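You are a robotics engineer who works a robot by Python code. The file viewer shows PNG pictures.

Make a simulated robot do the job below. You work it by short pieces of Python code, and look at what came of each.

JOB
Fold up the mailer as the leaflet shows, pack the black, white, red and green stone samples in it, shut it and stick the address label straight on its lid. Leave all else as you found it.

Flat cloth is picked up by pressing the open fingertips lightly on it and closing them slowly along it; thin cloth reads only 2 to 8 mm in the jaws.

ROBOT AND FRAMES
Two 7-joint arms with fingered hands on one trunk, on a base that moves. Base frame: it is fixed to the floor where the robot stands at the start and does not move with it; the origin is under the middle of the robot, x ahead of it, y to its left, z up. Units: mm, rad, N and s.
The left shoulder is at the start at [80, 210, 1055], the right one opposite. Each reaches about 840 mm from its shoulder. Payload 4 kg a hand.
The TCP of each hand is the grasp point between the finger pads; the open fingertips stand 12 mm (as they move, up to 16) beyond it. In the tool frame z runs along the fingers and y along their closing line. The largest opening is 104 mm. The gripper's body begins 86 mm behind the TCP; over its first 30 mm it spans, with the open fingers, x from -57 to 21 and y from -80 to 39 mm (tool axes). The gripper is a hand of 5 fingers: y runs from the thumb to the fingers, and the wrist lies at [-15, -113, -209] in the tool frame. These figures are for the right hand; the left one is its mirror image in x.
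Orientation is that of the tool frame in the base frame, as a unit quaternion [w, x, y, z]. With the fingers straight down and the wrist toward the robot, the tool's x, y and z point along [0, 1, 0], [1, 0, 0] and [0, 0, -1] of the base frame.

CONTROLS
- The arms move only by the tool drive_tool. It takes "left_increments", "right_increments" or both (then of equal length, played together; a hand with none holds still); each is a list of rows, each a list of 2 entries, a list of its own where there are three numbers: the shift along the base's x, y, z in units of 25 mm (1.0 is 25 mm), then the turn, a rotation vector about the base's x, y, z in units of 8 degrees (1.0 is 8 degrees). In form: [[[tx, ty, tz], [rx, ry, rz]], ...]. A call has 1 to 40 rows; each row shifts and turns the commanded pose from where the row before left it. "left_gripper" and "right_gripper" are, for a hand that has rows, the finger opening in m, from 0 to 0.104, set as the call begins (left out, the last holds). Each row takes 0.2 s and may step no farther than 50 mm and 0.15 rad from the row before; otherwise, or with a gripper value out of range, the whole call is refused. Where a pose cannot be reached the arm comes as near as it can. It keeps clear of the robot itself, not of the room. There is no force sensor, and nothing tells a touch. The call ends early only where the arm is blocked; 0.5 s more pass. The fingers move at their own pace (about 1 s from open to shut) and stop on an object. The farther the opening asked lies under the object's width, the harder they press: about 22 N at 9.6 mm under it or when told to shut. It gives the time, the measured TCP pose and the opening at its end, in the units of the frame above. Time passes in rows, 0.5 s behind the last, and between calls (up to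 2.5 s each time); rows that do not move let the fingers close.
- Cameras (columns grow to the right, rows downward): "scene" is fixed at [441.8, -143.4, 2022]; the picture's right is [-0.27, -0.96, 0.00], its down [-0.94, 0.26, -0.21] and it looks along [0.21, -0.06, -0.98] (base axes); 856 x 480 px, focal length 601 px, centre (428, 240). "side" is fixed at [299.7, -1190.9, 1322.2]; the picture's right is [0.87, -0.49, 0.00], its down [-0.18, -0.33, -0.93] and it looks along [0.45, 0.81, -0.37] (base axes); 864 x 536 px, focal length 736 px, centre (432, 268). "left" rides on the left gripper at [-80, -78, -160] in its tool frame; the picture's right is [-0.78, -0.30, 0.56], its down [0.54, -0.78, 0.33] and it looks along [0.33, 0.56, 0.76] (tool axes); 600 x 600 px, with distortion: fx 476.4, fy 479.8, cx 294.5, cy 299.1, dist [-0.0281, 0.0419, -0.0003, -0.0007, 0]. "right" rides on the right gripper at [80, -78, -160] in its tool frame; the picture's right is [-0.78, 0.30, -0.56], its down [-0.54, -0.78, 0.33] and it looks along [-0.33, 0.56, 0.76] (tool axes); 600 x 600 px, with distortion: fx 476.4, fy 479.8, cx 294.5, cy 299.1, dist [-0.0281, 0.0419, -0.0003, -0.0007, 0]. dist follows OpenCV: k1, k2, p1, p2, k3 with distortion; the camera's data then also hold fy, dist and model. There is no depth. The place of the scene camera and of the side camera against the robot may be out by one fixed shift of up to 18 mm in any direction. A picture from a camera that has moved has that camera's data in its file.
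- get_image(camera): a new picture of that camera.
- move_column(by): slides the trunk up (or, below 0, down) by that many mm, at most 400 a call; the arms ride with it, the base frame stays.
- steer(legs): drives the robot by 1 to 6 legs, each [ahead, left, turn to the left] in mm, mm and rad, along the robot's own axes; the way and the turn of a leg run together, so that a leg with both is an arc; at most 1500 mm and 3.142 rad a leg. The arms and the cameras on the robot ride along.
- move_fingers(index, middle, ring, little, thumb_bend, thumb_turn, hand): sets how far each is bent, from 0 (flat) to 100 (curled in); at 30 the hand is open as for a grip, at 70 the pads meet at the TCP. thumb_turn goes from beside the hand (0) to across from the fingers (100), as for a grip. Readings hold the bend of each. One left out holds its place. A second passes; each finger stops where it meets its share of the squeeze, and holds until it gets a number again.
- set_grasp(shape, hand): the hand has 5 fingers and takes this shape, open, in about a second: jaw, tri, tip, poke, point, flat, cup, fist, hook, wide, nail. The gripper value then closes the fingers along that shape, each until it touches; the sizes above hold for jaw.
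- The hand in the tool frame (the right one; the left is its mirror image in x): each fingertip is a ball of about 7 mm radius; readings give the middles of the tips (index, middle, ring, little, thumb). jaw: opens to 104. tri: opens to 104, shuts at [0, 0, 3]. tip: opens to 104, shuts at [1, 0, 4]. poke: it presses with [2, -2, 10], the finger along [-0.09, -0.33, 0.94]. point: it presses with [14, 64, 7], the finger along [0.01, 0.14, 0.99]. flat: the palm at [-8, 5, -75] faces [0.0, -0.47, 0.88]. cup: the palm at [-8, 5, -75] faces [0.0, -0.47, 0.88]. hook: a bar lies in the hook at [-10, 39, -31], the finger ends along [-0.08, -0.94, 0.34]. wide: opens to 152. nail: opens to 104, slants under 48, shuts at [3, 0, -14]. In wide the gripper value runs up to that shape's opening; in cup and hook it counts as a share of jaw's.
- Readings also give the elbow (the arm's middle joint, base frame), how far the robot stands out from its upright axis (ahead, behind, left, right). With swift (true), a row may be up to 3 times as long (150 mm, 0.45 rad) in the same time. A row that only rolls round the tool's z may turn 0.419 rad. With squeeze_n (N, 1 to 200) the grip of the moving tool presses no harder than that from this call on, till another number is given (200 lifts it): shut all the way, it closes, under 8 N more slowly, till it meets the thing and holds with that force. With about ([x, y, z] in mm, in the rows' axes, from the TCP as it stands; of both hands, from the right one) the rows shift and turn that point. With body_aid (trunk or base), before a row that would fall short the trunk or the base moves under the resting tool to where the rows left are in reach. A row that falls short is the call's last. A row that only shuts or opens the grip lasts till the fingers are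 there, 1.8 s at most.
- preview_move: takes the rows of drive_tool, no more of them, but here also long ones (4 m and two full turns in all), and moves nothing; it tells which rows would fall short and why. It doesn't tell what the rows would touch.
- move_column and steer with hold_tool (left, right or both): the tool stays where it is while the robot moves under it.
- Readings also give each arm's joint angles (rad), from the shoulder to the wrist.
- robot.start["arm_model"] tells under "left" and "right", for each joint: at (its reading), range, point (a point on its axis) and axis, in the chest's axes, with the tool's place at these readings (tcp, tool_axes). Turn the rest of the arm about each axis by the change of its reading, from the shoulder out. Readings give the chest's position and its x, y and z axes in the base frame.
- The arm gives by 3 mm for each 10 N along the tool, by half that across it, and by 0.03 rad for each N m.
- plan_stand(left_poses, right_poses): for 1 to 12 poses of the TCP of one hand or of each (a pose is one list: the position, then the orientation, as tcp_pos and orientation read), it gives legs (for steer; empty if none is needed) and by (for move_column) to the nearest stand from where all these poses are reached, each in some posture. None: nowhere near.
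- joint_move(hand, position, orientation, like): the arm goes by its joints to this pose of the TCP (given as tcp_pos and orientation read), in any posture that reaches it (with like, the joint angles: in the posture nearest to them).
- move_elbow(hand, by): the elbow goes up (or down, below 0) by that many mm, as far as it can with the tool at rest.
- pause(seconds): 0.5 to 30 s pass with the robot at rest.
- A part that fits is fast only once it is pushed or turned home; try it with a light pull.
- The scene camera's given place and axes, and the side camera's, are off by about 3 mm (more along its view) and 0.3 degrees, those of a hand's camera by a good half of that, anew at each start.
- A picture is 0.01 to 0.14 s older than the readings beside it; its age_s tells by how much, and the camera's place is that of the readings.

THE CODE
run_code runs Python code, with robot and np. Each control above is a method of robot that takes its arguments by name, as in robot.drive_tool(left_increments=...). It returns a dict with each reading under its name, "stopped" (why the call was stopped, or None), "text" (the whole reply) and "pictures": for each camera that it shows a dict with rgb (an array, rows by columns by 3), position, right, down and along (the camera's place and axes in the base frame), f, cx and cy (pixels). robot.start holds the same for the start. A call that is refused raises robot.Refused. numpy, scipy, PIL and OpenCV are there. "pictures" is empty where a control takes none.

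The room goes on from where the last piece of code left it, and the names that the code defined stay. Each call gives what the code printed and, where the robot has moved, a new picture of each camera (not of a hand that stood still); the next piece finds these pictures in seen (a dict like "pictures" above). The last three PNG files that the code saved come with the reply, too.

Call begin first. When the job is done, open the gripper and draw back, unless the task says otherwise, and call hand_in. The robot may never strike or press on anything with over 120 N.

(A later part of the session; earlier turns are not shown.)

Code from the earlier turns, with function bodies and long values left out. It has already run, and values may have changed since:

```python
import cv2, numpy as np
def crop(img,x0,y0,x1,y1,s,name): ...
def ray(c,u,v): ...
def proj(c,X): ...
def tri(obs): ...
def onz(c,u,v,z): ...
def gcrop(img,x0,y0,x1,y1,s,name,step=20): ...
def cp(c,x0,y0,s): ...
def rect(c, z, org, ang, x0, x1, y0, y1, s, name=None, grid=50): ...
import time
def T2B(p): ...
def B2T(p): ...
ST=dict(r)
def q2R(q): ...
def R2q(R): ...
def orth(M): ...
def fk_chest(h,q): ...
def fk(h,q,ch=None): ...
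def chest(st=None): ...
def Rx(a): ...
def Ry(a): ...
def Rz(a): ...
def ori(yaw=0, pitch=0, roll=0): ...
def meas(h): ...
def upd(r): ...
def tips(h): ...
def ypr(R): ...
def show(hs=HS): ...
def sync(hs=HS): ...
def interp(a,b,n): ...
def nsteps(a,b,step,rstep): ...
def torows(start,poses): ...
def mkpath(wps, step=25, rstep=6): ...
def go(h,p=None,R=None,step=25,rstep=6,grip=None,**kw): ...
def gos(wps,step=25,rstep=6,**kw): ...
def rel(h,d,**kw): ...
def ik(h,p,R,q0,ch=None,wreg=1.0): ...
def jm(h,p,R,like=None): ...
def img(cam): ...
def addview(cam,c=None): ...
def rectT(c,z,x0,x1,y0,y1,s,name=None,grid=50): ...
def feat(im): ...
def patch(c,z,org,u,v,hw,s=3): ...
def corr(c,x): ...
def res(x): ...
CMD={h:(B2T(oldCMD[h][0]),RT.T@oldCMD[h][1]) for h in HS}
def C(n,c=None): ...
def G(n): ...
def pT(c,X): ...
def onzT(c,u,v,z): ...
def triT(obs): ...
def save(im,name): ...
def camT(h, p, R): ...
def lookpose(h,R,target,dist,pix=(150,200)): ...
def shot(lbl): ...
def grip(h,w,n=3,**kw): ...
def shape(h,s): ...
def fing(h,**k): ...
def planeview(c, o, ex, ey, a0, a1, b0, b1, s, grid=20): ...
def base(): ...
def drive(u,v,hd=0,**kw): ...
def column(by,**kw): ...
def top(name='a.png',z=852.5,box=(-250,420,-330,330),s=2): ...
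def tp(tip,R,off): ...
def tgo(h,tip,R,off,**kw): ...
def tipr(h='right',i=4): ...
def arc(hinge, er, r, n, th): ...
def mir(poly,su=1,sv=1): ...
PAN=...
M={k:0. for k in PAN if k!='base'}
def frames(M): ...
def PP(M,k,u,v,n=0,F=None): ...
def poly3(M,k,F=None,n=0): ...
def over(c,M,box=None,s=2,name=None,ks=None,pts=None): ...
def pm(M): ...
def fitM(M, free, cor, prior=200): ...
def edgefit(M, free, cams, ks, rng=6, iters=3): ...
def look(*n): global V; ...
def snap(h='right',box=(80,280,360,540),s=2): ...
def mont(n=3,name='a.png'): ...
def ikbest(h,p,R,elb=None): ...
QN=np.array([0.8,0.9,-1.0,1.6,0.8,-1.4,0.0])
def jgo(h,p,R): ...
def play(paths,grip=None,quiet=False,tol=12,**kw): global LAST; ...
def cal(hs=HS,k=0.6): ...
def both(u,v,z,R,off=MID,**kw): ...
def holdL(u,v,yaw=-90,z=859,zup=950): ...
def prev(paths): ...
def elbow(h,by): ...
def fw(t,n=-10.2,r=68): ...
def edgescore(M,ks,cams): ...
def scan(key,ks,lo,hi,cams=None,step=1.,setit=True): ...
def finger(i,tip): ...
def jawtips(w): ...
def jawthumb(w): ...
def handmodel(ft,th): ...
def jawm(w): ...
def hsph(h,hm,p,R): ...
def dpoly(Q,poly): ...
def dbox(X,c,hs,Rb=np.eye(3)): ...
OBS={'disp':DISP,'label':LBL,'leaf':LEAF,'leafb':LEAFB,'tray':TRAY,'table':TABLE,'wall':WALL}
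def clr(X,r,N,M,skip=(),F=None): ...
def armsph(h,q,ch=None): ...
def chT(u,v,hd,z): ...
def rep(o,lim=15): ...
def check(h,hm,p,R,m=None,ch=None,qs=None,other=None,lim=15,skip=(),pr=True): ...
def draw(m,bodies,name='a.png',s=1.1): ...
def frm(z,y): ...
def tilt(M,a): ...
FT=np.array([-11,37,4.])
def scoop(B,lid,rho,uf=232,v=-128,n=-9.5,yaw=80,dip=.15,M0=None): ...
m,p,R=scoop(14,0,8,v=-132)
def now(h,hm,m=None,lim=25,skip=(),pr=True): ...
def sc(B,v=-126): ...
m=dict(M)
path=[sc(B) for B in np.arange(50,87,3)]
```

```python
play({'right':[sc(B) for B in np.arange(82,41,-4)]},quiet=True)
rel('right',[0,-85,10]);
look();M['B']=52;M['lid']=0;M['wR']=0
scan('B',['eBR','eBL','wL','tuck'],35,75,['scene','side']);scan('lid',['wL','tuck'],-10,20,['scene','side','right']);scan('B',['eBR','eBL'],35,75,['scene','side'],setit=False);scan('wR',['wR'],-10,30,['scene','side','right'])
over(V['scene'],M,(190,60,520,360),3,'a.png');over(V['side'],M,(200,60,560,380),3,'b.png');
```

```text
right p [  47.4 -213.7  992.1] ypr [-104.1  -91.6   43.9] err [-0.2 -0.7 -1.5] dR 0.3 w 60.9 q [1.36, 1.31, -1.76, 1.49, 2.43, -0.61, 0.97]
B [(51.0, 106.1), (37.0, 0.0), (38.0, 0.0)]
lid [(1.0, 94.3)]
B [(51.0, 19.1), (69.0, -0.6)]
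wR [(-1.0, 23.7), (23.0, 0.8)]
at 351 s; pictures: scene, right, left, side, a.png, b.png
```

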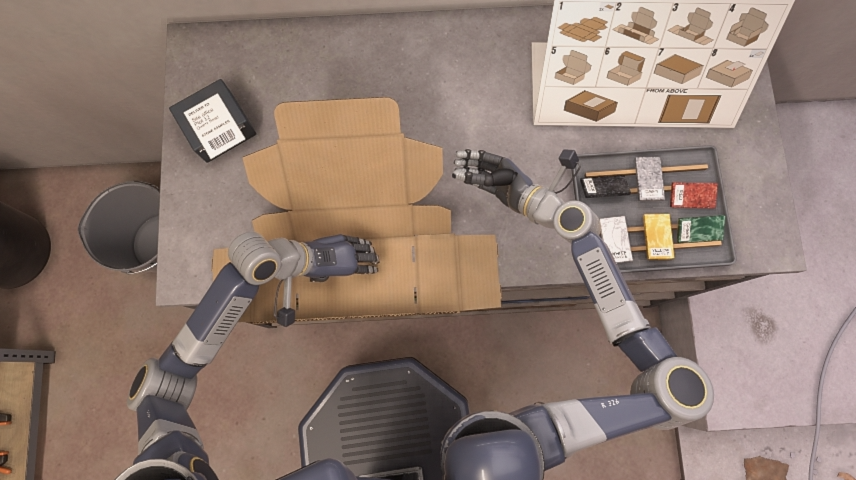

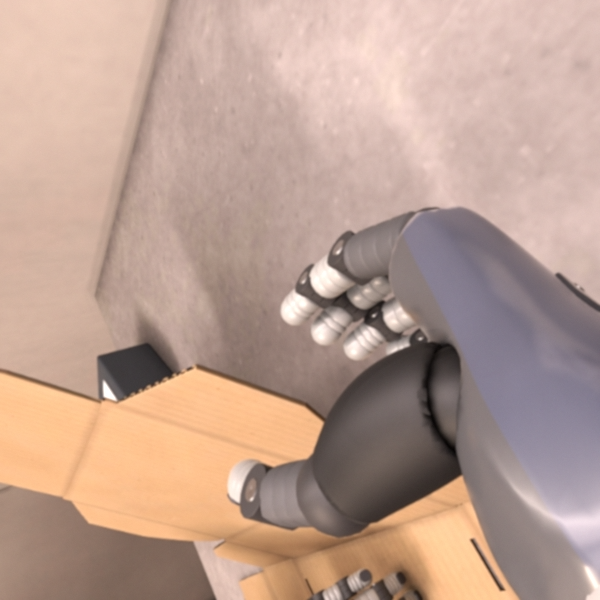

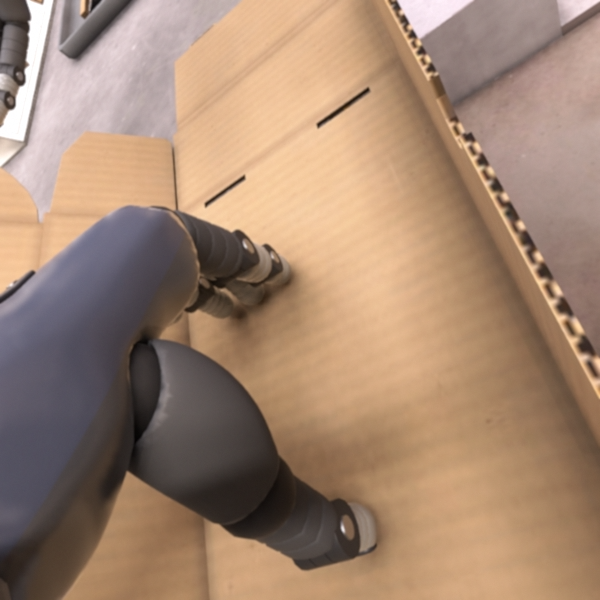

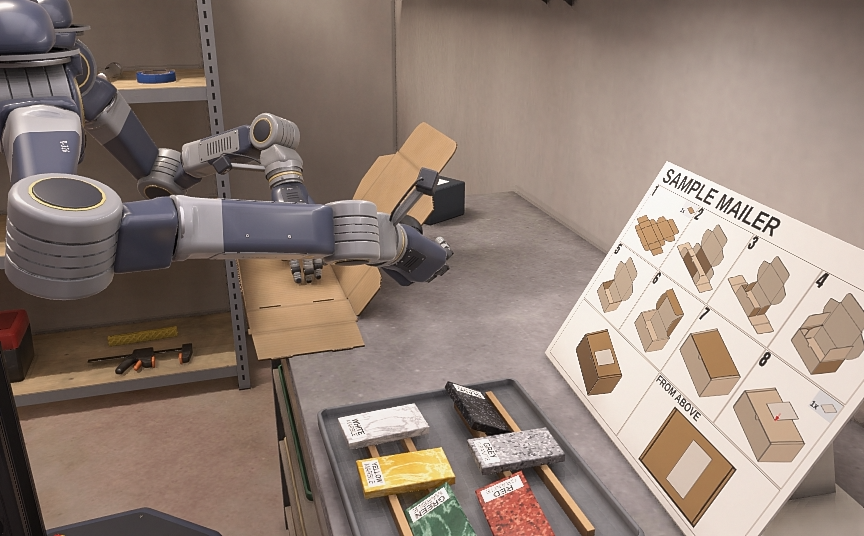

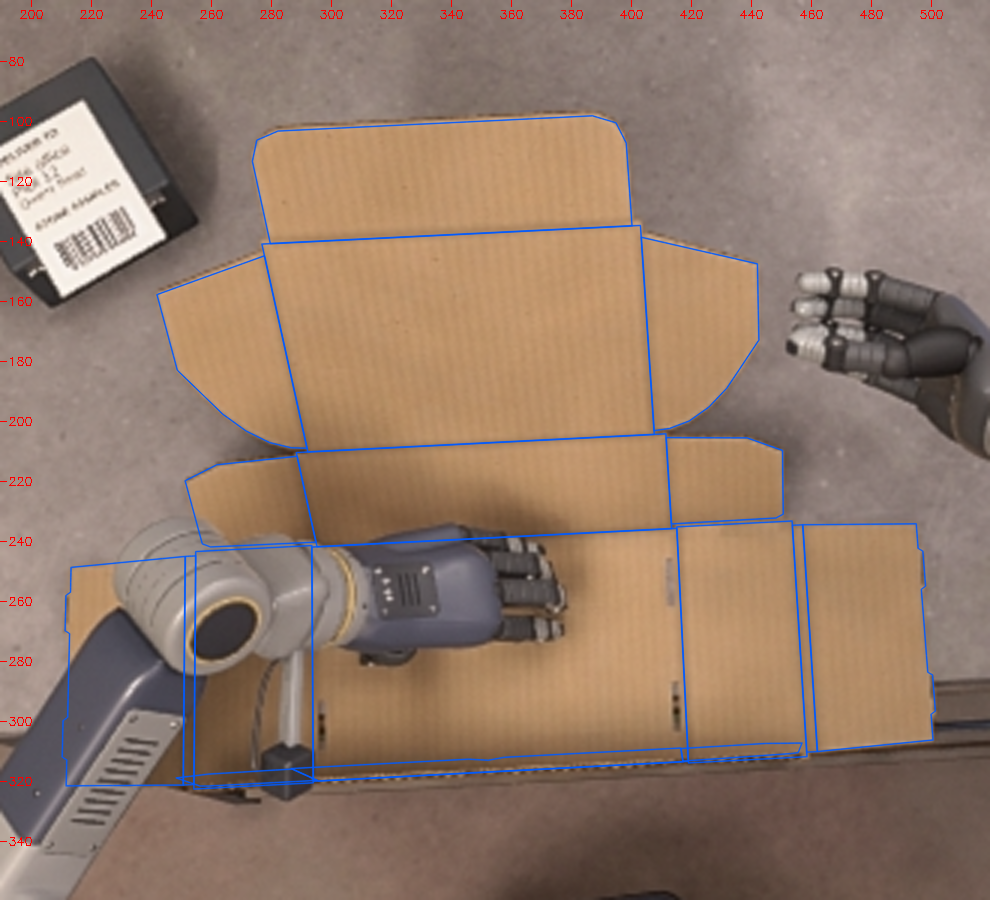

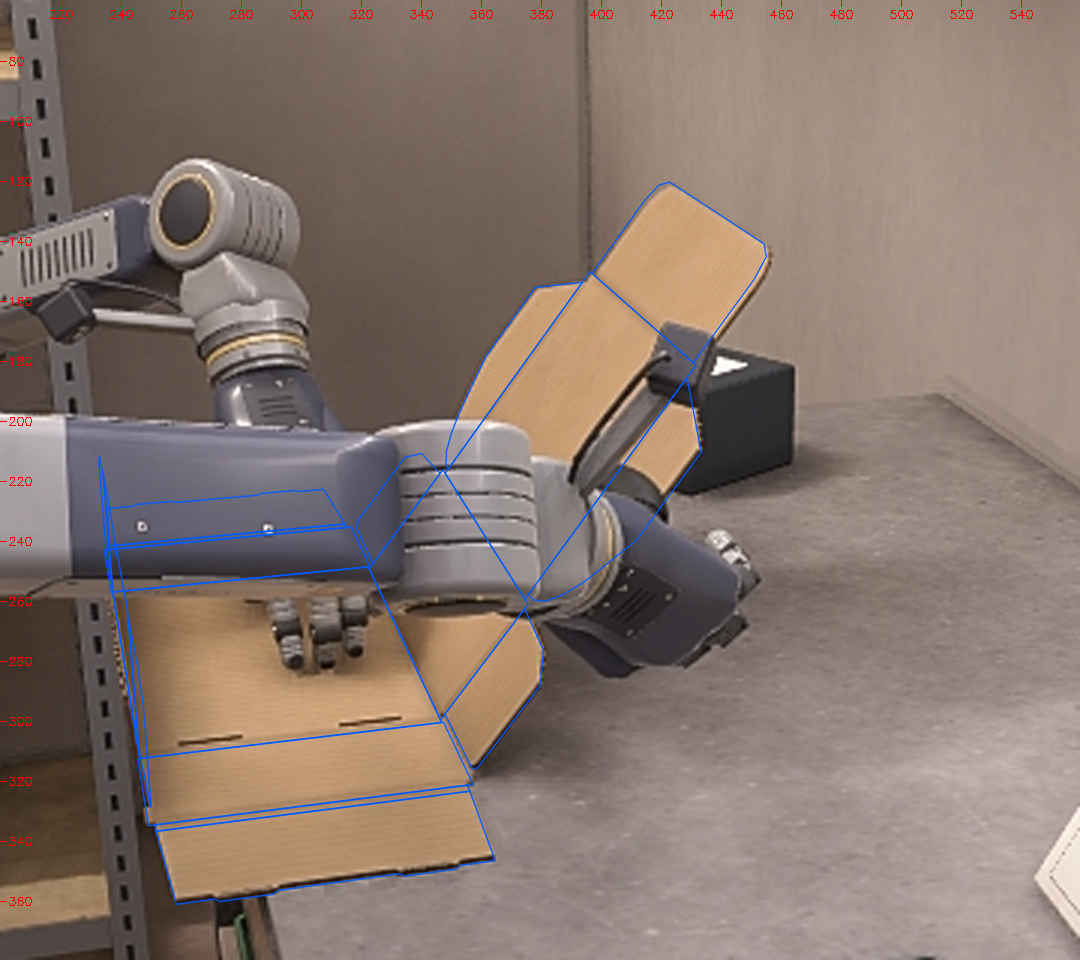

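```python
go('left',[-118,20,872],step=6,quiet=True);grip('left',104)
go('left',[-110,57,869],ori(-90),quiet=True);cal('left')
X,r,N=hsph('left','jaw',*CMD['left']);o=clr(X,r,N,M);print(rep(o,60))
gap=o['B'][0]/np.sin(np.radians(51))
go('left',[-110+gap+16,57,869],step=4)
go('left',[-105,57,875],step=10,quiet=True);go('left',[-105,70,975],quiet=True)
look();M['u']=-110;edgefit(M,['u','v','yaw'],[V['scene']],['rL','rR','sL','sR'],rng=8)
scan('F',['F','eFR','eFL'],75,100,['left'])
over(V['scene'],M,(190,60,520,360),3,'a.png');over(V['left'],M,None,1.5,'b.png',ks=['F','eFR','base','sR']);
```

```text
base/f0d:4 sL/td:6 table/f0d:7 B/f3d:26 eBL/td:54 lid/f3p:56
left p [-60.   56.2 869.2] ypr [-89.6   0.2   0. ] err [ 1.1 -0.8  0.2] dR 0.2 w 100.0 q [0.44, 0.86, -1.04, 1.39, 1.29, -1.46, -0.97]
n 38 med 0.37 {'u': -127.3, 'v': -2.9, 'yaw': 2.1}
F [(93.0, 8.7), (89.0, 6.9), (98.0, 5.4)]
at 361 s; pictures: scene, left, side, a.png, b.png
```

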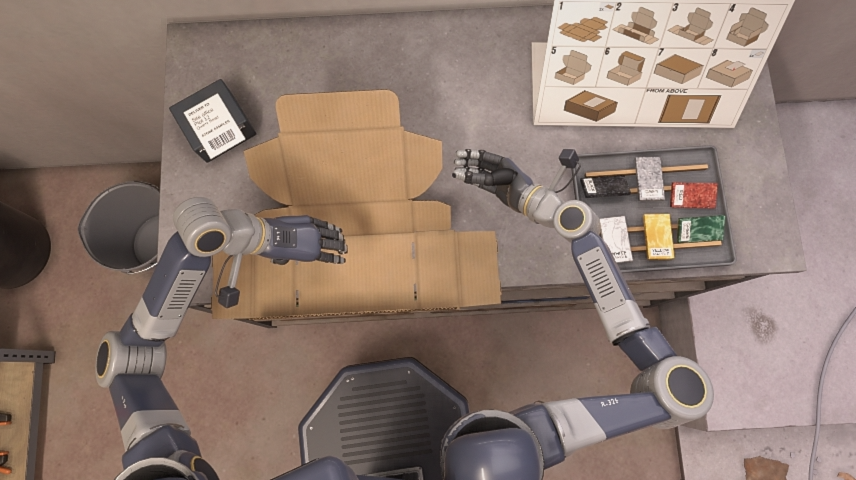

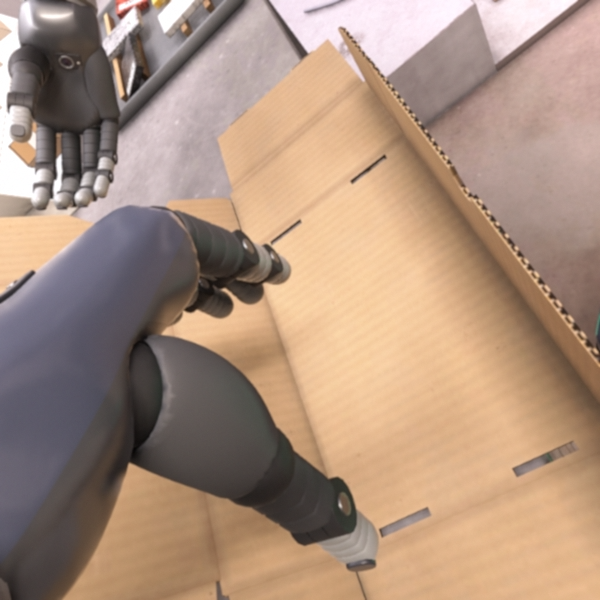

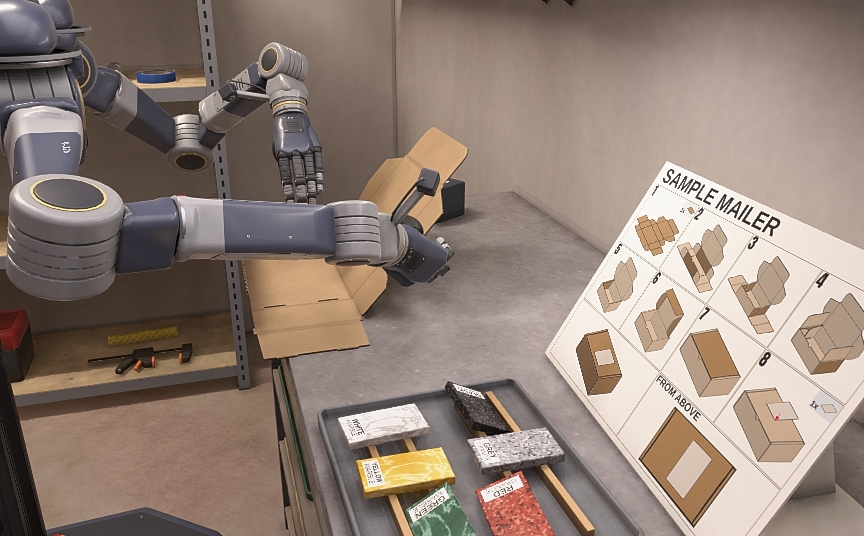

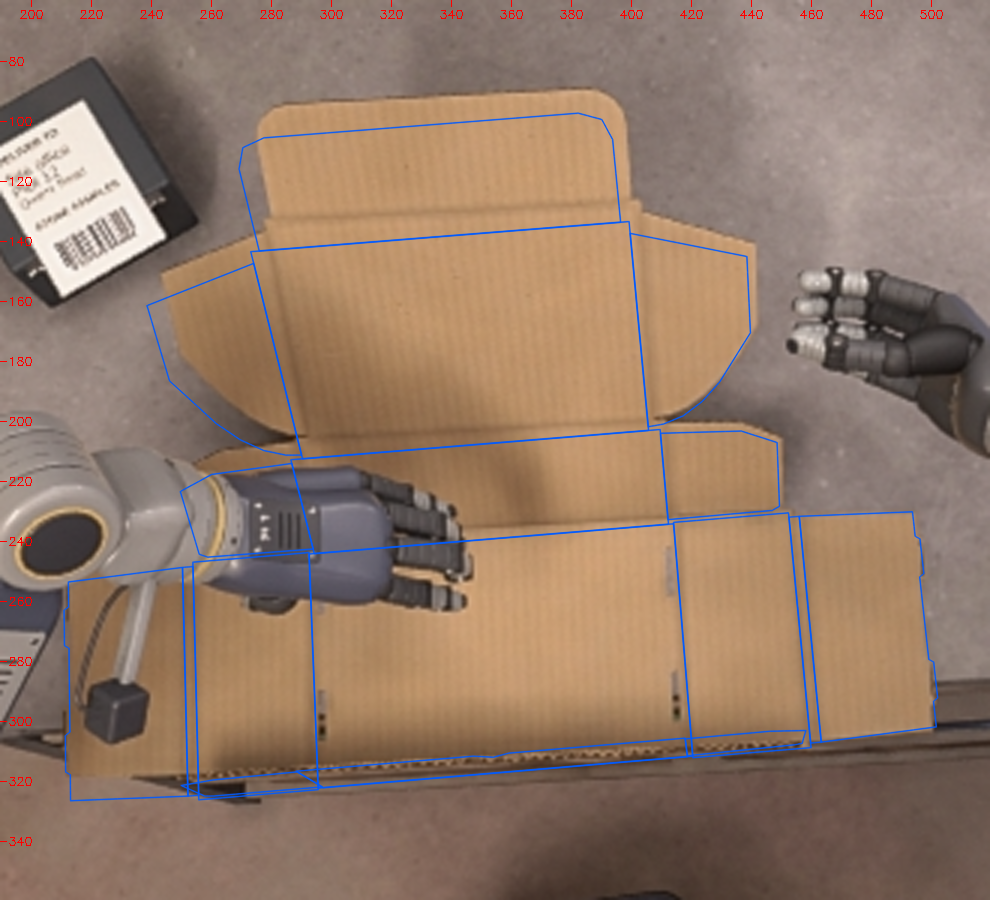

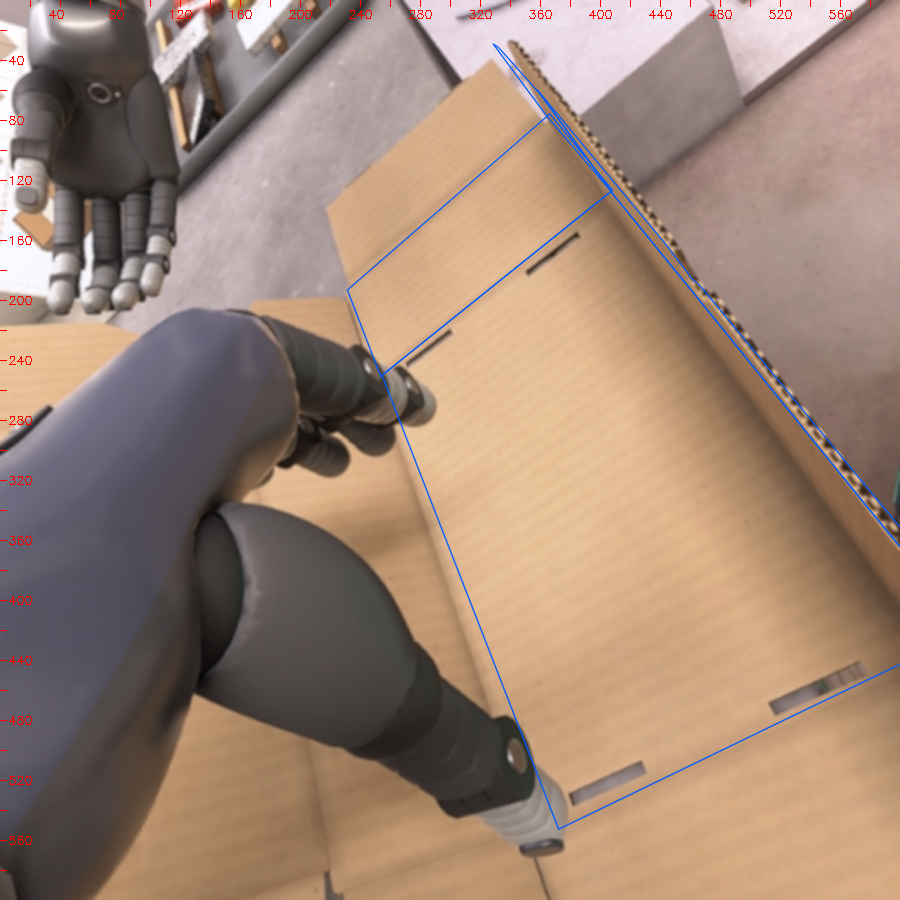

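```python
SL=[]
for su in (1,-1):
    for sv in (1,-1):
        k='o%d%d'%(su,sv);SL.append(k);M[k]=0.
        PAN[k]=('base',(0,0),(1,0),[(25.5*su,114*sv),(58.5*su,114*sv),(58.5*su,120*sv),(25.5*su,120*sv),(25.51*su,114*sv)])
def clr(X,r,N,M,skip=(),F=None):
    out={};F=F or frames(M)
    def put(k,d):
        d=d-r
        for pk,pre in skip:
            if pk==k or pk=='*': d=np.where(np.char.startswith(N,pre),999,d)
        j=np.argmin(d);out[k]=(float(d[j]),str(N[j]))
    for k in PAN:
        if k[0]=='o': continue
        R,t=F[k];put(k,dpoly((X-t)@R,PAN[k][3])-1.5)
    for k,o in OBS.items(): put(k,dbox(X,*o))
    return out
def pose(ks,cams,du=12,dv=6,dy=2):
    cs=[V[c] for c in cams];best=(-1,None)
    for a in np.arange(-du,du+.1,2):
        for b in np.arange(-dv,dv+.1,2):
            for y in np.arange(-dy,dy+.1,1):
                m={**M,'u':M['u']+a,'v':M['v']+b,'yaw':M['yaw']+y};s=edgescore(m,ks,cs[:1])
                if s>best[0]: best=(s,m)
    m=best[1]
    for st in (1,.5,.25):
        for it in range(2):
            for k,f in (('u',1),('v',1),('yaw',.3)):
                c=[{**m,k:m[k]+d*st*f} for d in (-1,0,1)];m=c[int(np.argmax([edgescore(x,ks,cs) for x in c]))]
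    M.update(m);print('pose',{k:round(float(M[k]),1) for k in ('u','v','yaw')})
M.update(u=-118,v=-2,yaw=0)
t=time.time();pose(SL+['rR','sR','rL'],['scene','left'],8,4,2);print(time.time()-t)
scan('F',['F','eFR','eFL'],75,100,['left']);scan('B',['eBR','eBL','wL','tuck'],35,75,['scene','side'])
over(V['scene'],M,(190,60,520,360),3,'a.png');over(V['left'],M,None,1.5,'b.png',ks=['F','eFR','base','sR']+SL);
```

```text
pose {'u': -119.2, 'v': -1.5, 'yaw': 0.1}
3.8154029846191406
F [(86.0, 31.0), (92.0, 14.3), (95.0, 6.0)]
B [(48.0, 101.8), (69.0, 4.4), (72.0, -2.4)]
at 361 s; pictures: a.png, b.png
```

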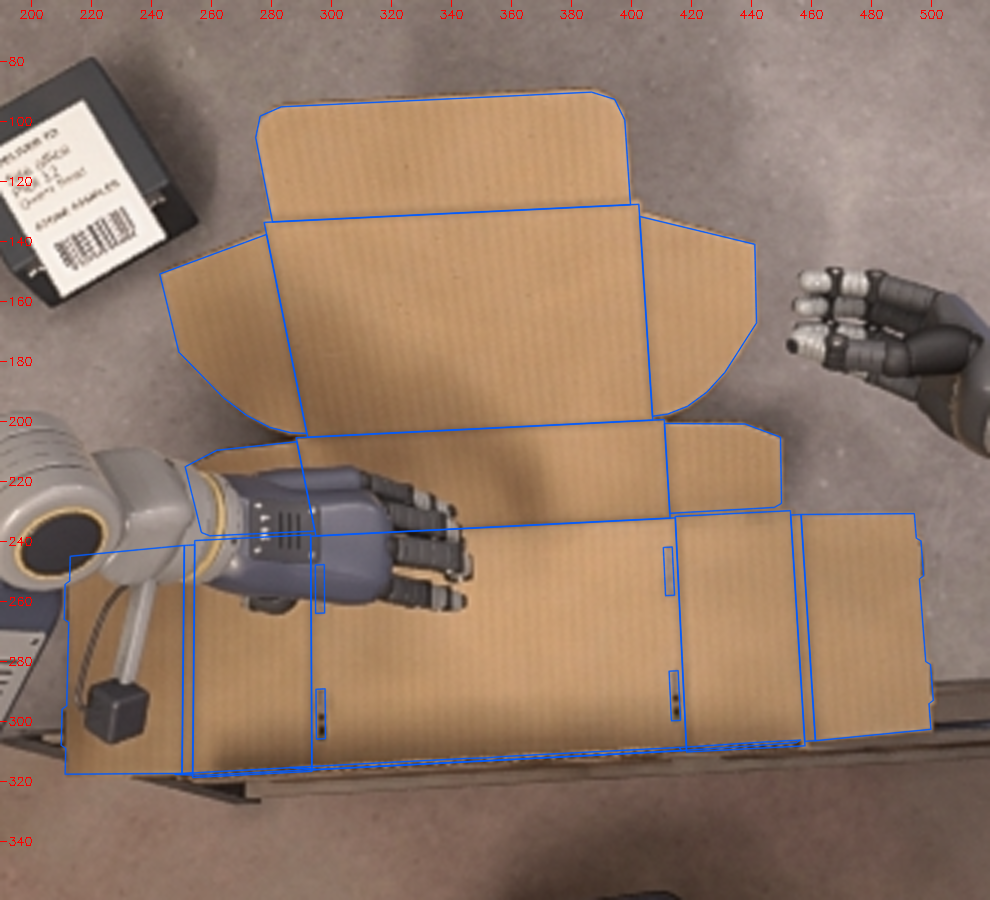

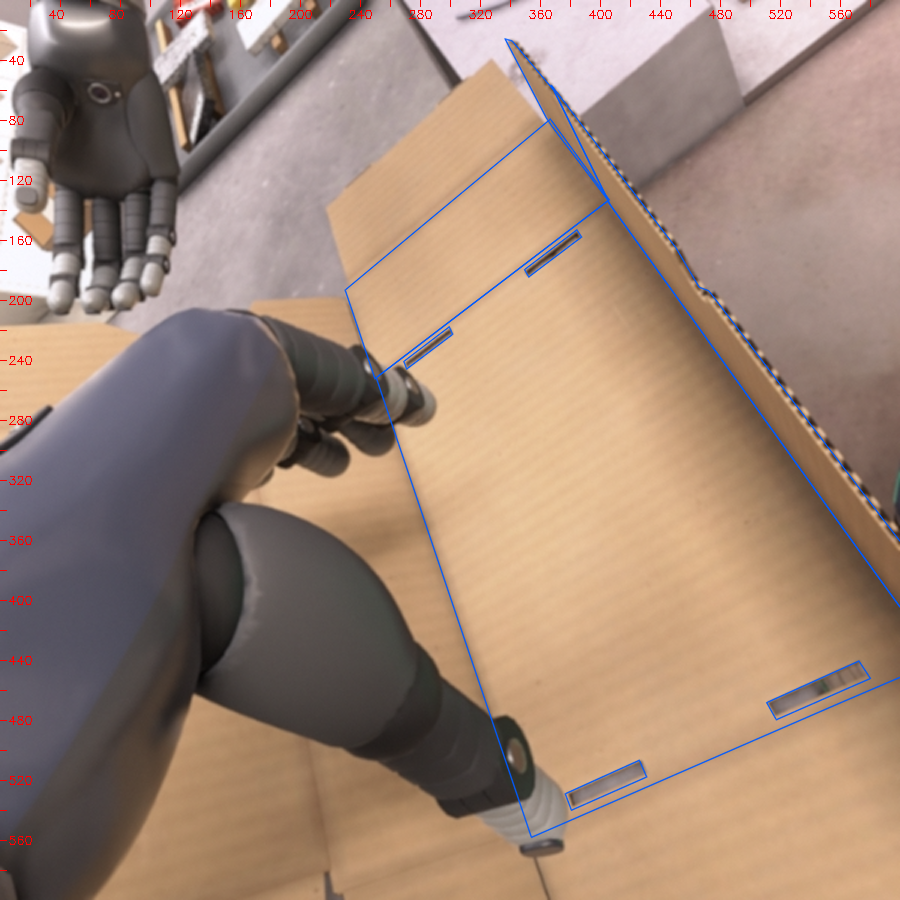

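```python
CH=chT(-575,-10,0,1230)
m130={**M,'B':130,'lid':5}
SK=[('rL','f'),('rL','td'),('table','f'),('table','td'),('pL','f'),('pL','td'),('sL','f'),('sL','td')]
for v,roll in ((240,0),(235,-12),(225,-20)):
    bl,_=check('left',jawm(88),np.array([-101,v,863.]),ori(0,0,roll),m130,CH,skip=SK,lim=40)
def search(h,hm,off,states,cands,skip,other=None,ch=None,top=6,qs=None):
    res=[];Fs=[frames(m) for m,_ in states]
    for c in cands:
        R=ori(*c);w=(999,'')
        for (m,t),F in zip(states,Fs):
            X,r,N=hsph(h,hm,tp(t,R,off),R);o=clr(X,r,N,m,skip,F)
            if other is not None: o['OTHER']=((np.linalg.norm(X[:,None]-other[0][None],axis=2)-r[:,None]-other[1][None]).min(),'')
            k=min(o,key=lambda k:o[k][0]);w=min(w,(o[k][0],k+'/'+o[k][1]))
            if len(res)>top*4 and w[0]<sorted([a[0] for a in res])[-top*4]: break
        res.append((w[0],w[1],c))
    res.sort(key=lambda a:-a[0]);n=0
    for d,k,c in res[:top*4]:
        R=ori(*c);out=[ik(h,tp(t,R,off),R,QN if qs is None else qs,ch,wreg=2) for m,t in (states[0],states[-1])]
        if max(e for q,e in out)<1:
            print(c,'%.0f'%d,k,[np.round(q,1).tolist() for q,e in out]);n+=1
            if n>=top: break
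import itertools
states=[]
for B in (50,90,128):
    m={**M,'B':B,'lid':5};states.append((m,PP(m,'lid',268,-128,-9)))
t=time.time()
cands=list(itertools.product(range(0,121,30),range(-30,61,15),range(-30,61,15)))
for hm,off in (('poke',[2,2,4]),('point',[14,63.5,1])):
    print(hm);search('right',hm,np.array(off,float),states,cands,[('wR','f0d'),('lid','f0d'),('lid','f0m')],other=bl,ch=CH,top=4)
print(time.time()-t)
```

```text
left [-101.  240.  863.] ik 0 [1.1, 0.3, -1.1, 1.8, 0.2, -1.3, 0.0] wL/cam:1 rL/tm:18 table/tm:21 lid/cam:25 tuck/cam:29 eBL/f0d:32 pL/tm:33 sL/tm:38
left [-101.  235.  863.] ik 0 [1.2, 0.3, -1.0, 1.8, 0.5, -1.3, -0.0] rL/tm:18 table/tm:21 wL/cam:22 eBL/f0d:26 pL/tm:31 sL/tm:37
left [-101.  225.  863.] ik 0 [1.2, 0.2, -0.9, 1.8, 0.6, -1.3, -0.1] eBL/f0d:16 rL/tm:17 table/tm:20 pL/tm:26 sL/tm:30 wL/cam:32
poke
point
15.330185413360596
at 361 s; pictures: none, as the robot has not moved
```

```python
def search(h,hm,off,states,cands,skip,other=None,ch=None,top=6,qs=None,minc=0):
    res=[];Fs=[frames(m) for m,_ in states];c0,Rc=ch or chest();sh=B2T(c0+Rc@[77,209 if h=='left' else -211,0])
    for c in cands:
        R=ori(*c) if len(c)==3 else c[3];w=(999,'')
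        W=[tp(t,R,off)+R@[-15 if h=='right' else 15,-113,-209] for m,t in states];dd=[np.linalg.norm(a-sh) for a in W]
        if max(dd)>590 or min(dd)<230: continue
        for (m,t),F in zip(states,Fs):
            X,r,N=hsph(h,hm,tp(t,R,off),R);o=clr(X,r,N,m,skip,F)
            if other is not None: o['OTHER']=((np.linalg.norm(X[:,None]-other[0][None],axis=2)-r[:,None]-other[1][None]).min(),'')
            k=min(o,key=lambda k:o[k][0]);w=min(w,(o[k][0],k+'/'+o[k][1]))
            if w[0]<minc-8: break
        res.append((w[0],w[1],c))
    res.sort(key=lambda a:-a[0]);n=0
    for d,k,c in res[:top*5]:
        R=ori(*c) if len(c)==3 else c[3];out=[ik(h,tp(t,R,off),R,QN if qs is None else qs,ch,wreg=2) for m,t in (states[0],states[-1])]
        if max(e for q,e in out)<1:
            print(c[:3],'%.0f'%d,k,[np.round(q,1).tolist() for q,e in out]);n+=1
            if n>=top: break
    if n==0: print('none',[(round(d),k,c[:3]) for d,k,c in res[:4]])
cands=list(itertools.product(range(0,121,20),range(-30,61,15),range(-30,61,15)))
for hm,off in (('poke',[2,2,4]),('point',[14,63.5,1])):
    print(hm);search('right',hm,np.array(off,float),states,cands,[('wR','f0d'),('lid','f0d'),('lid','f0m')],other=bl,ch=chT(-540,-10,0,1230),top=5)
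```

```text
poke
(40, -15, 30) -4 wR/td [[0.2, 1.4, -0.6, 0.3, 1.3, -1.6, -0.6], [0.8, 0.8, -0.9, 1.8, 1.4, -1.8, 0.1]]
(0, -30, 15) -5 wR/td [[0.2, 1.3, -0.8, 0.7, 1.0, -1.6, 0.3], [0.7, 0.9, -0.9, 1.9, 1.1, -2.0, 0.8]]
(20, -15, 30) -5 wR/tm [[0.3, 1.2, -0.7, 0.8, 1.2, -1.5, -0.1], [0.9, 0.7, -1.0, 1.9, 1.2, -1.8, 0.4]]
(40, 0, 45) -5 wR/td [[0.3, 1.2, -0.5, 0.4, 1.4, -1.6, -0.5], [1.0, 0.6, -0.9, 1.8, 1.5, -1.7, 0.0]]
(0, -30, 30) -5 wR/td [[0.3, 1.3, -0.7, 0.7, 1.2, -1.6, 0.2], [0.9, 0.8, -0.9, 1.9, 1.2, -1.9, 0.7]]
point
(20, -30, 30) 1 wR/f0m [[0.3, 1.3, -0.7, 0.6, 1.3, -1.8, -0.1], [0.9, 0.9, -0.9, 1.9, 1.4, -2.0, 0.4]]
(40, -30, 15) -2 wR/f0m [[0.2, 1.4, -0.8, 0.5, 1.1, -1.8, -0.5], [0.8, 1.1, -1.0, 1.8, 1.4, -2.0, 0.2]]
(40, -15, 30) -2 wR/f0m [[0.4, 1.3, -0.7, 0.6, 1.3, -1.7, -0.5], [1.0, 0.8, -0.9, 1.9, 1.5, -1.9, 0.0]]
(0, -30, 45) -2 wR/f1p [[0.5, 1.1, -0.7, 1.0, 1.4, -1.6, 0.2], [1.2, 0.5, -0.9, 2.0, 1.4, -1.9, 0.5]]
(20, -30, 15) -2 wR/f0m [[0.3, 1.3, -0.8, 0.8, 1.1, -1.8, 0.0], [0.9, 1.0, -1.0, 2.0, 1.4, -2.0, 0.6]]
at 361 s; pictures: none, as the robot has not moved
```

```python
def sc2(B,lid=5,uf=248,v=-126,n=-9.5):
    m={**M,'B':B,'lid':lid};Rl,_=frames(m)['lid'];er,ev,nin=Rl.T
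    psi=np.radians(np.interp(B,[50,128],[-10,22]));de=np.radians(np.interp(B,[50,128],[0,24]))
    t=np.cos(psi)*ev-np.sin(psi)*er;R=frm(np.cos(de)*t+np.sin(de)*nin,-nin)
    return m,tp(PP(m,'lid',uf,v,n),R,FT),R
CH=chT(-560,-10,0,1230)
PL,RL=np.array([-101,232,863.]),ori(0,0,-15)
bl,_=check('left',jawm(88),PL,RL,m130,CH,skip=SK,lim=30)
q=np.array([1,1,-1.2,1.4,1.8,-1,.8])
for B in (42,60,80,100,115,130):
    m,p,R=sc2(B);br,q=check('right',jawm(60),p,R,m,CH,qs=q,other=bl,lim=30)
draw(m,[bl,br])
```

```text
left [-101.  232.  863.] ik 0 [1.2, 0.2, -0.9, 1.8, 0.5, -1.3, -0.1] rL/tm:17 table/tm:20 eBL/f0d:23 wL/cam:26 pL/tm:30
right [  67. -133.  997.] ik 0 [0.8, 0.9, -1.2, 1.1, 1.9, -0.9, 1.0] wR/f0d:0 lid/f1d:8
right [  17. -134. 1023.] ik 0 [0.9, 0.7, -1.1, 1.3, 1.9, -0.9, 0.6] wR/f0d:0 lid/f1d:8
right [ -44. -137. 1033.] ik 0 [1.1, 0.6, -1.1, 1.4, 2.0, -1.1, 0.2] wR/f1d:0 lid/f0d:8
right [-105. -139. 1023.] ik 0 [1.2, 0.5, -1.1, 1.5, 1.9, -1.3, -0.1] wR/f1d:0 lid/f0d:6
right [-147. -140. 1003.] ik 0 [1.4, 0.4, -1.2, 1.7, 1.8, -1.4, -0.3] wR/f1d:0 lid/f0d:4
right [-183. -141.  972.] ik 0 [1.6, 0.0, -1.1, 1.8, 1.5, -1.7, -0.6] wR/f1d:0 lid/f0d:3 eFR/td:18 F/td:29
at 361 s; pictures: a.png
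```

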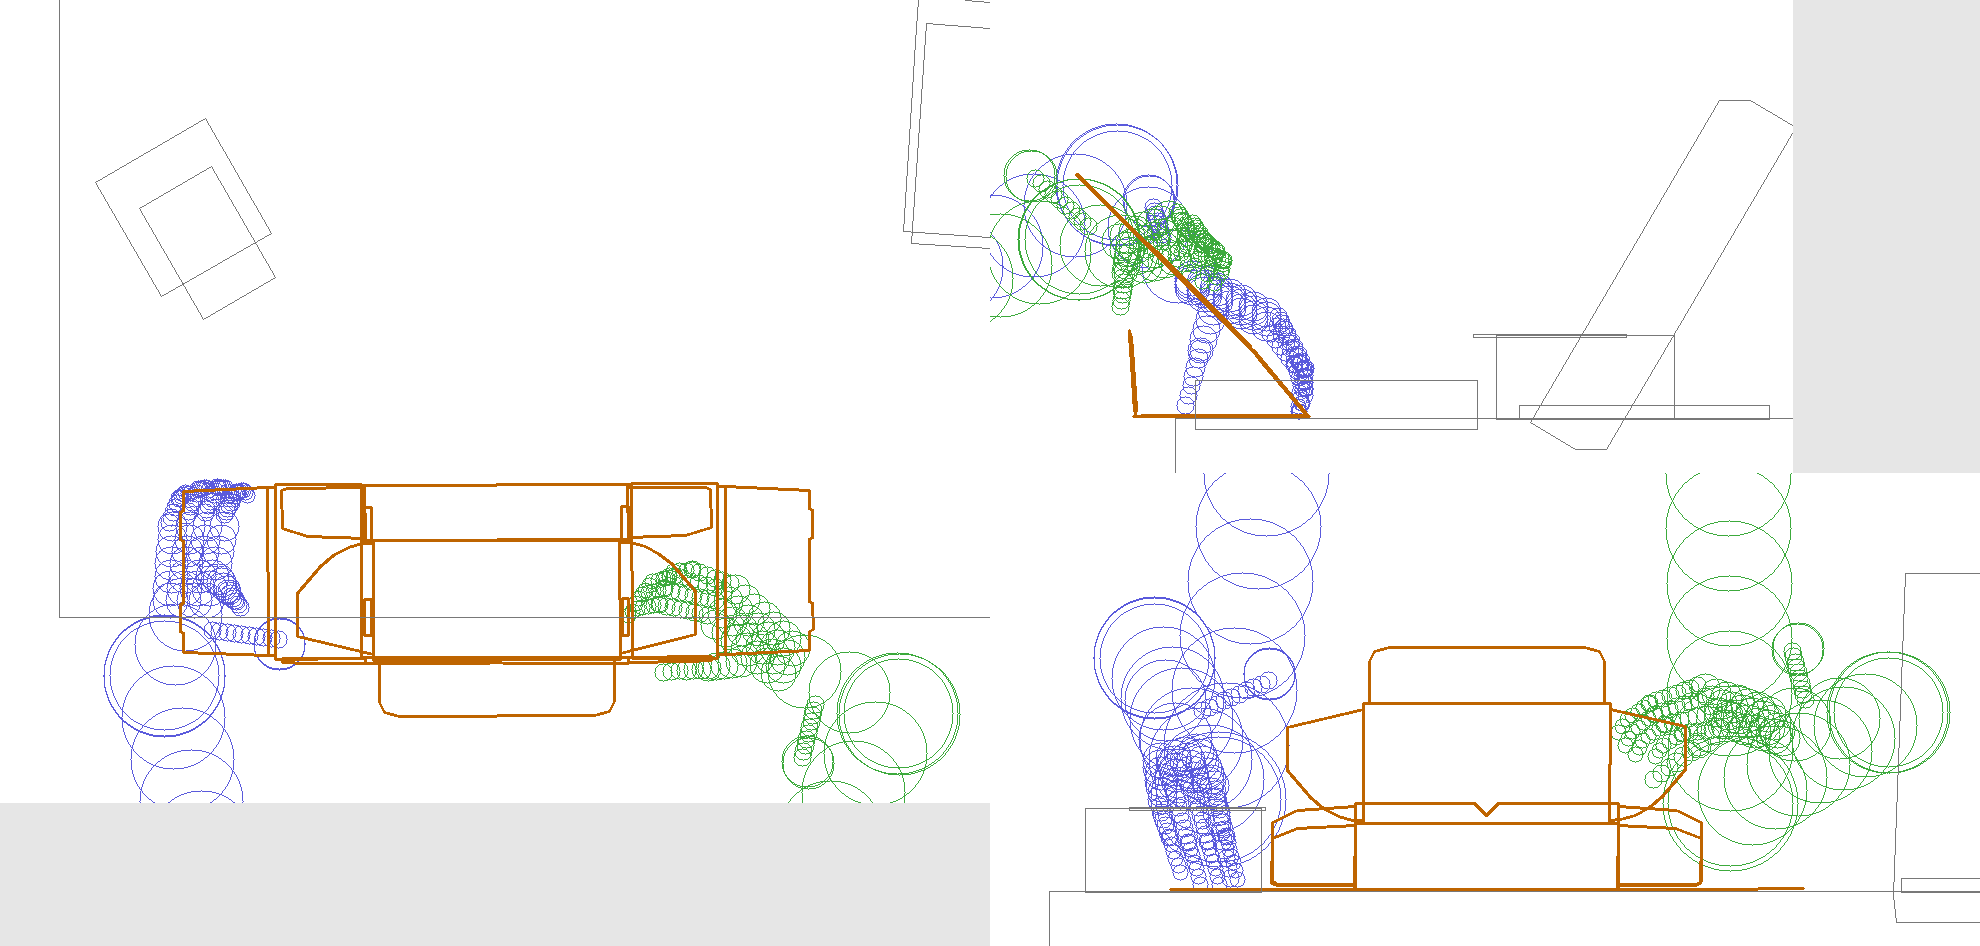

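```python
gos([{'left':([-100,120,1000],ori(-50)),'right':(CMD['right'][0]+[0,-30,10],None)}],quiet=True)
drive(-590,-10,0);column(35)
go('left',[-101,232,960],RL,grip=88);cal('left');go('left',[-101,232,876],quiet=True);cal('left');go('left',[-101,232,857],step=4);print(tips('left'))
m,p,R=sc2(40)
go('right',p+[0,-85,0],R);cal('right');now('right',jawm(60),lim=40)
go('right',p,R,step=15)
path=[sc2(B)[1:] for B in np.arange(43,131,3)];prev({'right':path})
```

```text
base (array([-592.4,   -7.7]), np.float64(-0.06588837482578079))
chest [-589.2   -7.  1221.9]
left p [-100.1  233.6  960.4] ypr [ -0.   -0.  -14.7] err [0.9 1.6 0.4] dR 0.3 w 87.1 q [1.03, 0.6, -0.9, 1.89, 0.69, -1.52, 0.27]
left p [-100.   230.8  865.2] ypr [ -0.4   1.7 -14.6] err [ 1.  -1.2  8.2] dR 1.8 w 86.0 q [1.15, 0.33, -1.02, 1.77, 0.55, -1.26, 0.04]
[[ -48.9  223.3  864.4]
 [ -50.2  239.8  860.4]
 [ -47.2  257.4  858.9]
 [ -51.9  275.2  871. ]
 [-151.5  229.7  860.7]]
right p [  68.2 -216.9  995.6] ypr [-104.1 -100.    44.4] err [-3.6  0.9  2.7] dR 0.4 w 60.9 q [0.82, 1.12, -1.39, 0.77, 2.43, -0.99, 0.71]
right now: wR/f1d:27
right p [  72.2 -134.1  992.6] ypr [-103.8  -99.9   43.9] err [ 0.4 -1.2 -0.3] dR 0.2 w 60.9 q [0.74, 1.07, -1.4, 0.92, 2.34, -0.8, 0.83]
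every row is in reach
right fingertips at the last pose, as now bent (base frame): [[596.0, -155.0, 993.0], [606.0, -164.0, 982.0], [616.0, -175.0, 973.0], [622.0, -192.0, 971.0], [538.0, -175.0, 950.0]]
at 376 s; pictures: scene, right, left, side
```

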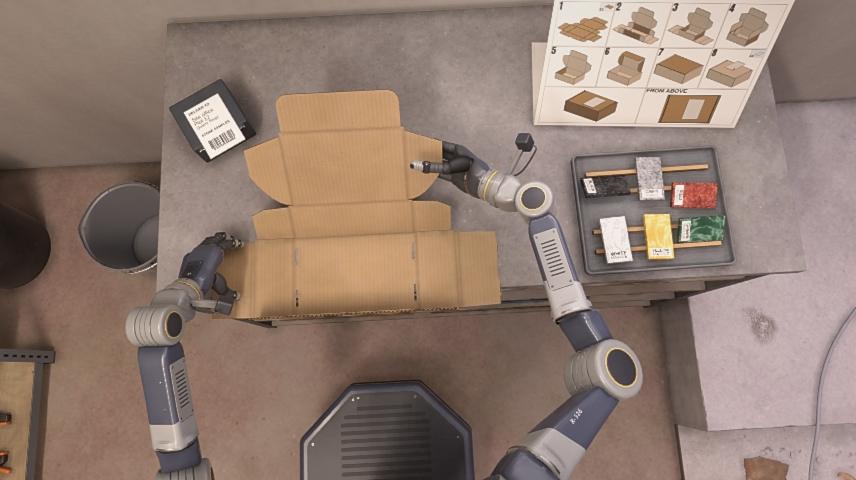

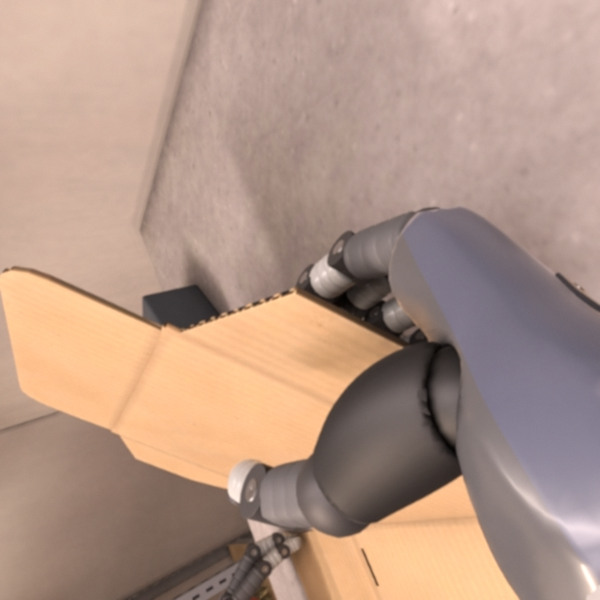

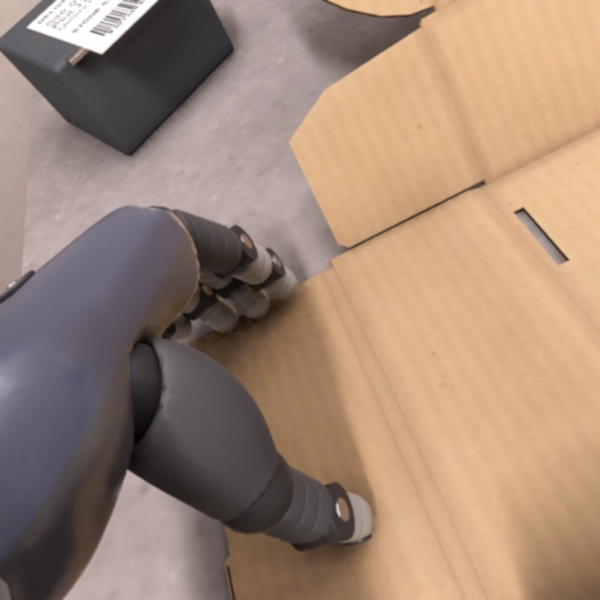

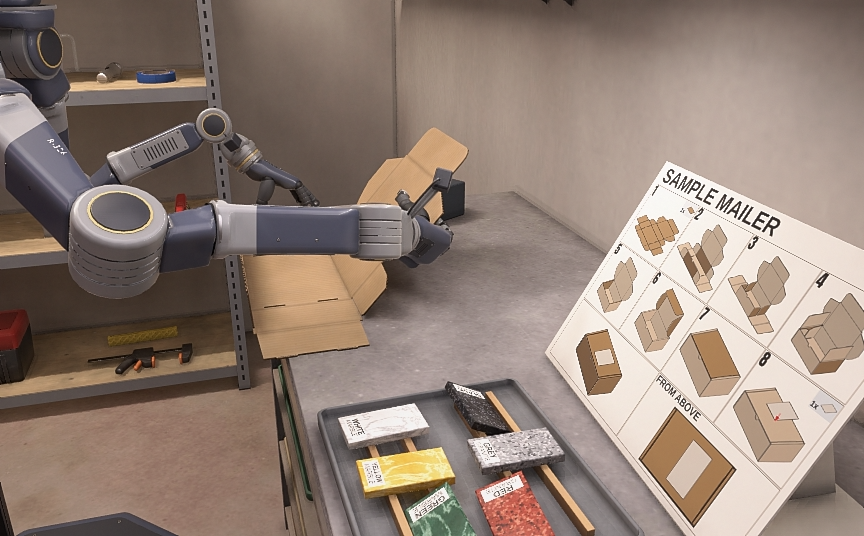

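```python
play({'right':[sc2(B)[1:] for B in np.arange(43,95,3)]})
look();M['B']=92;M['lid']=5
pose(SL+['rR','sR'],['scene'],6,4,3)
scan('B',['eBR','eBL','wL','tuck'],75,105,['scene','side','left'])
over(V['scene'],M,(190,60,520,360),3,'a.png');over(V['side'],M,(200,60,560,380),3,'b.png');
```

```text
right p [ -86.6 -139.2 1027.9] ypr [48.4 35.6 77.8] err [ 0.7 -0.9 -0.3] dR 0.3 w 60.0 q [1.15, 0.79, -1.32, 1.38, 2.22, -1.04, -0.12]
pose {'u': -125.5, 'v': 2.5, 'yaw': -0.8}
B [(85.0, 41.7), (101.0, 24.6), (95.0, -0.3)]
at 381 s; pictures: scene, right, side, a.png, b.png
```

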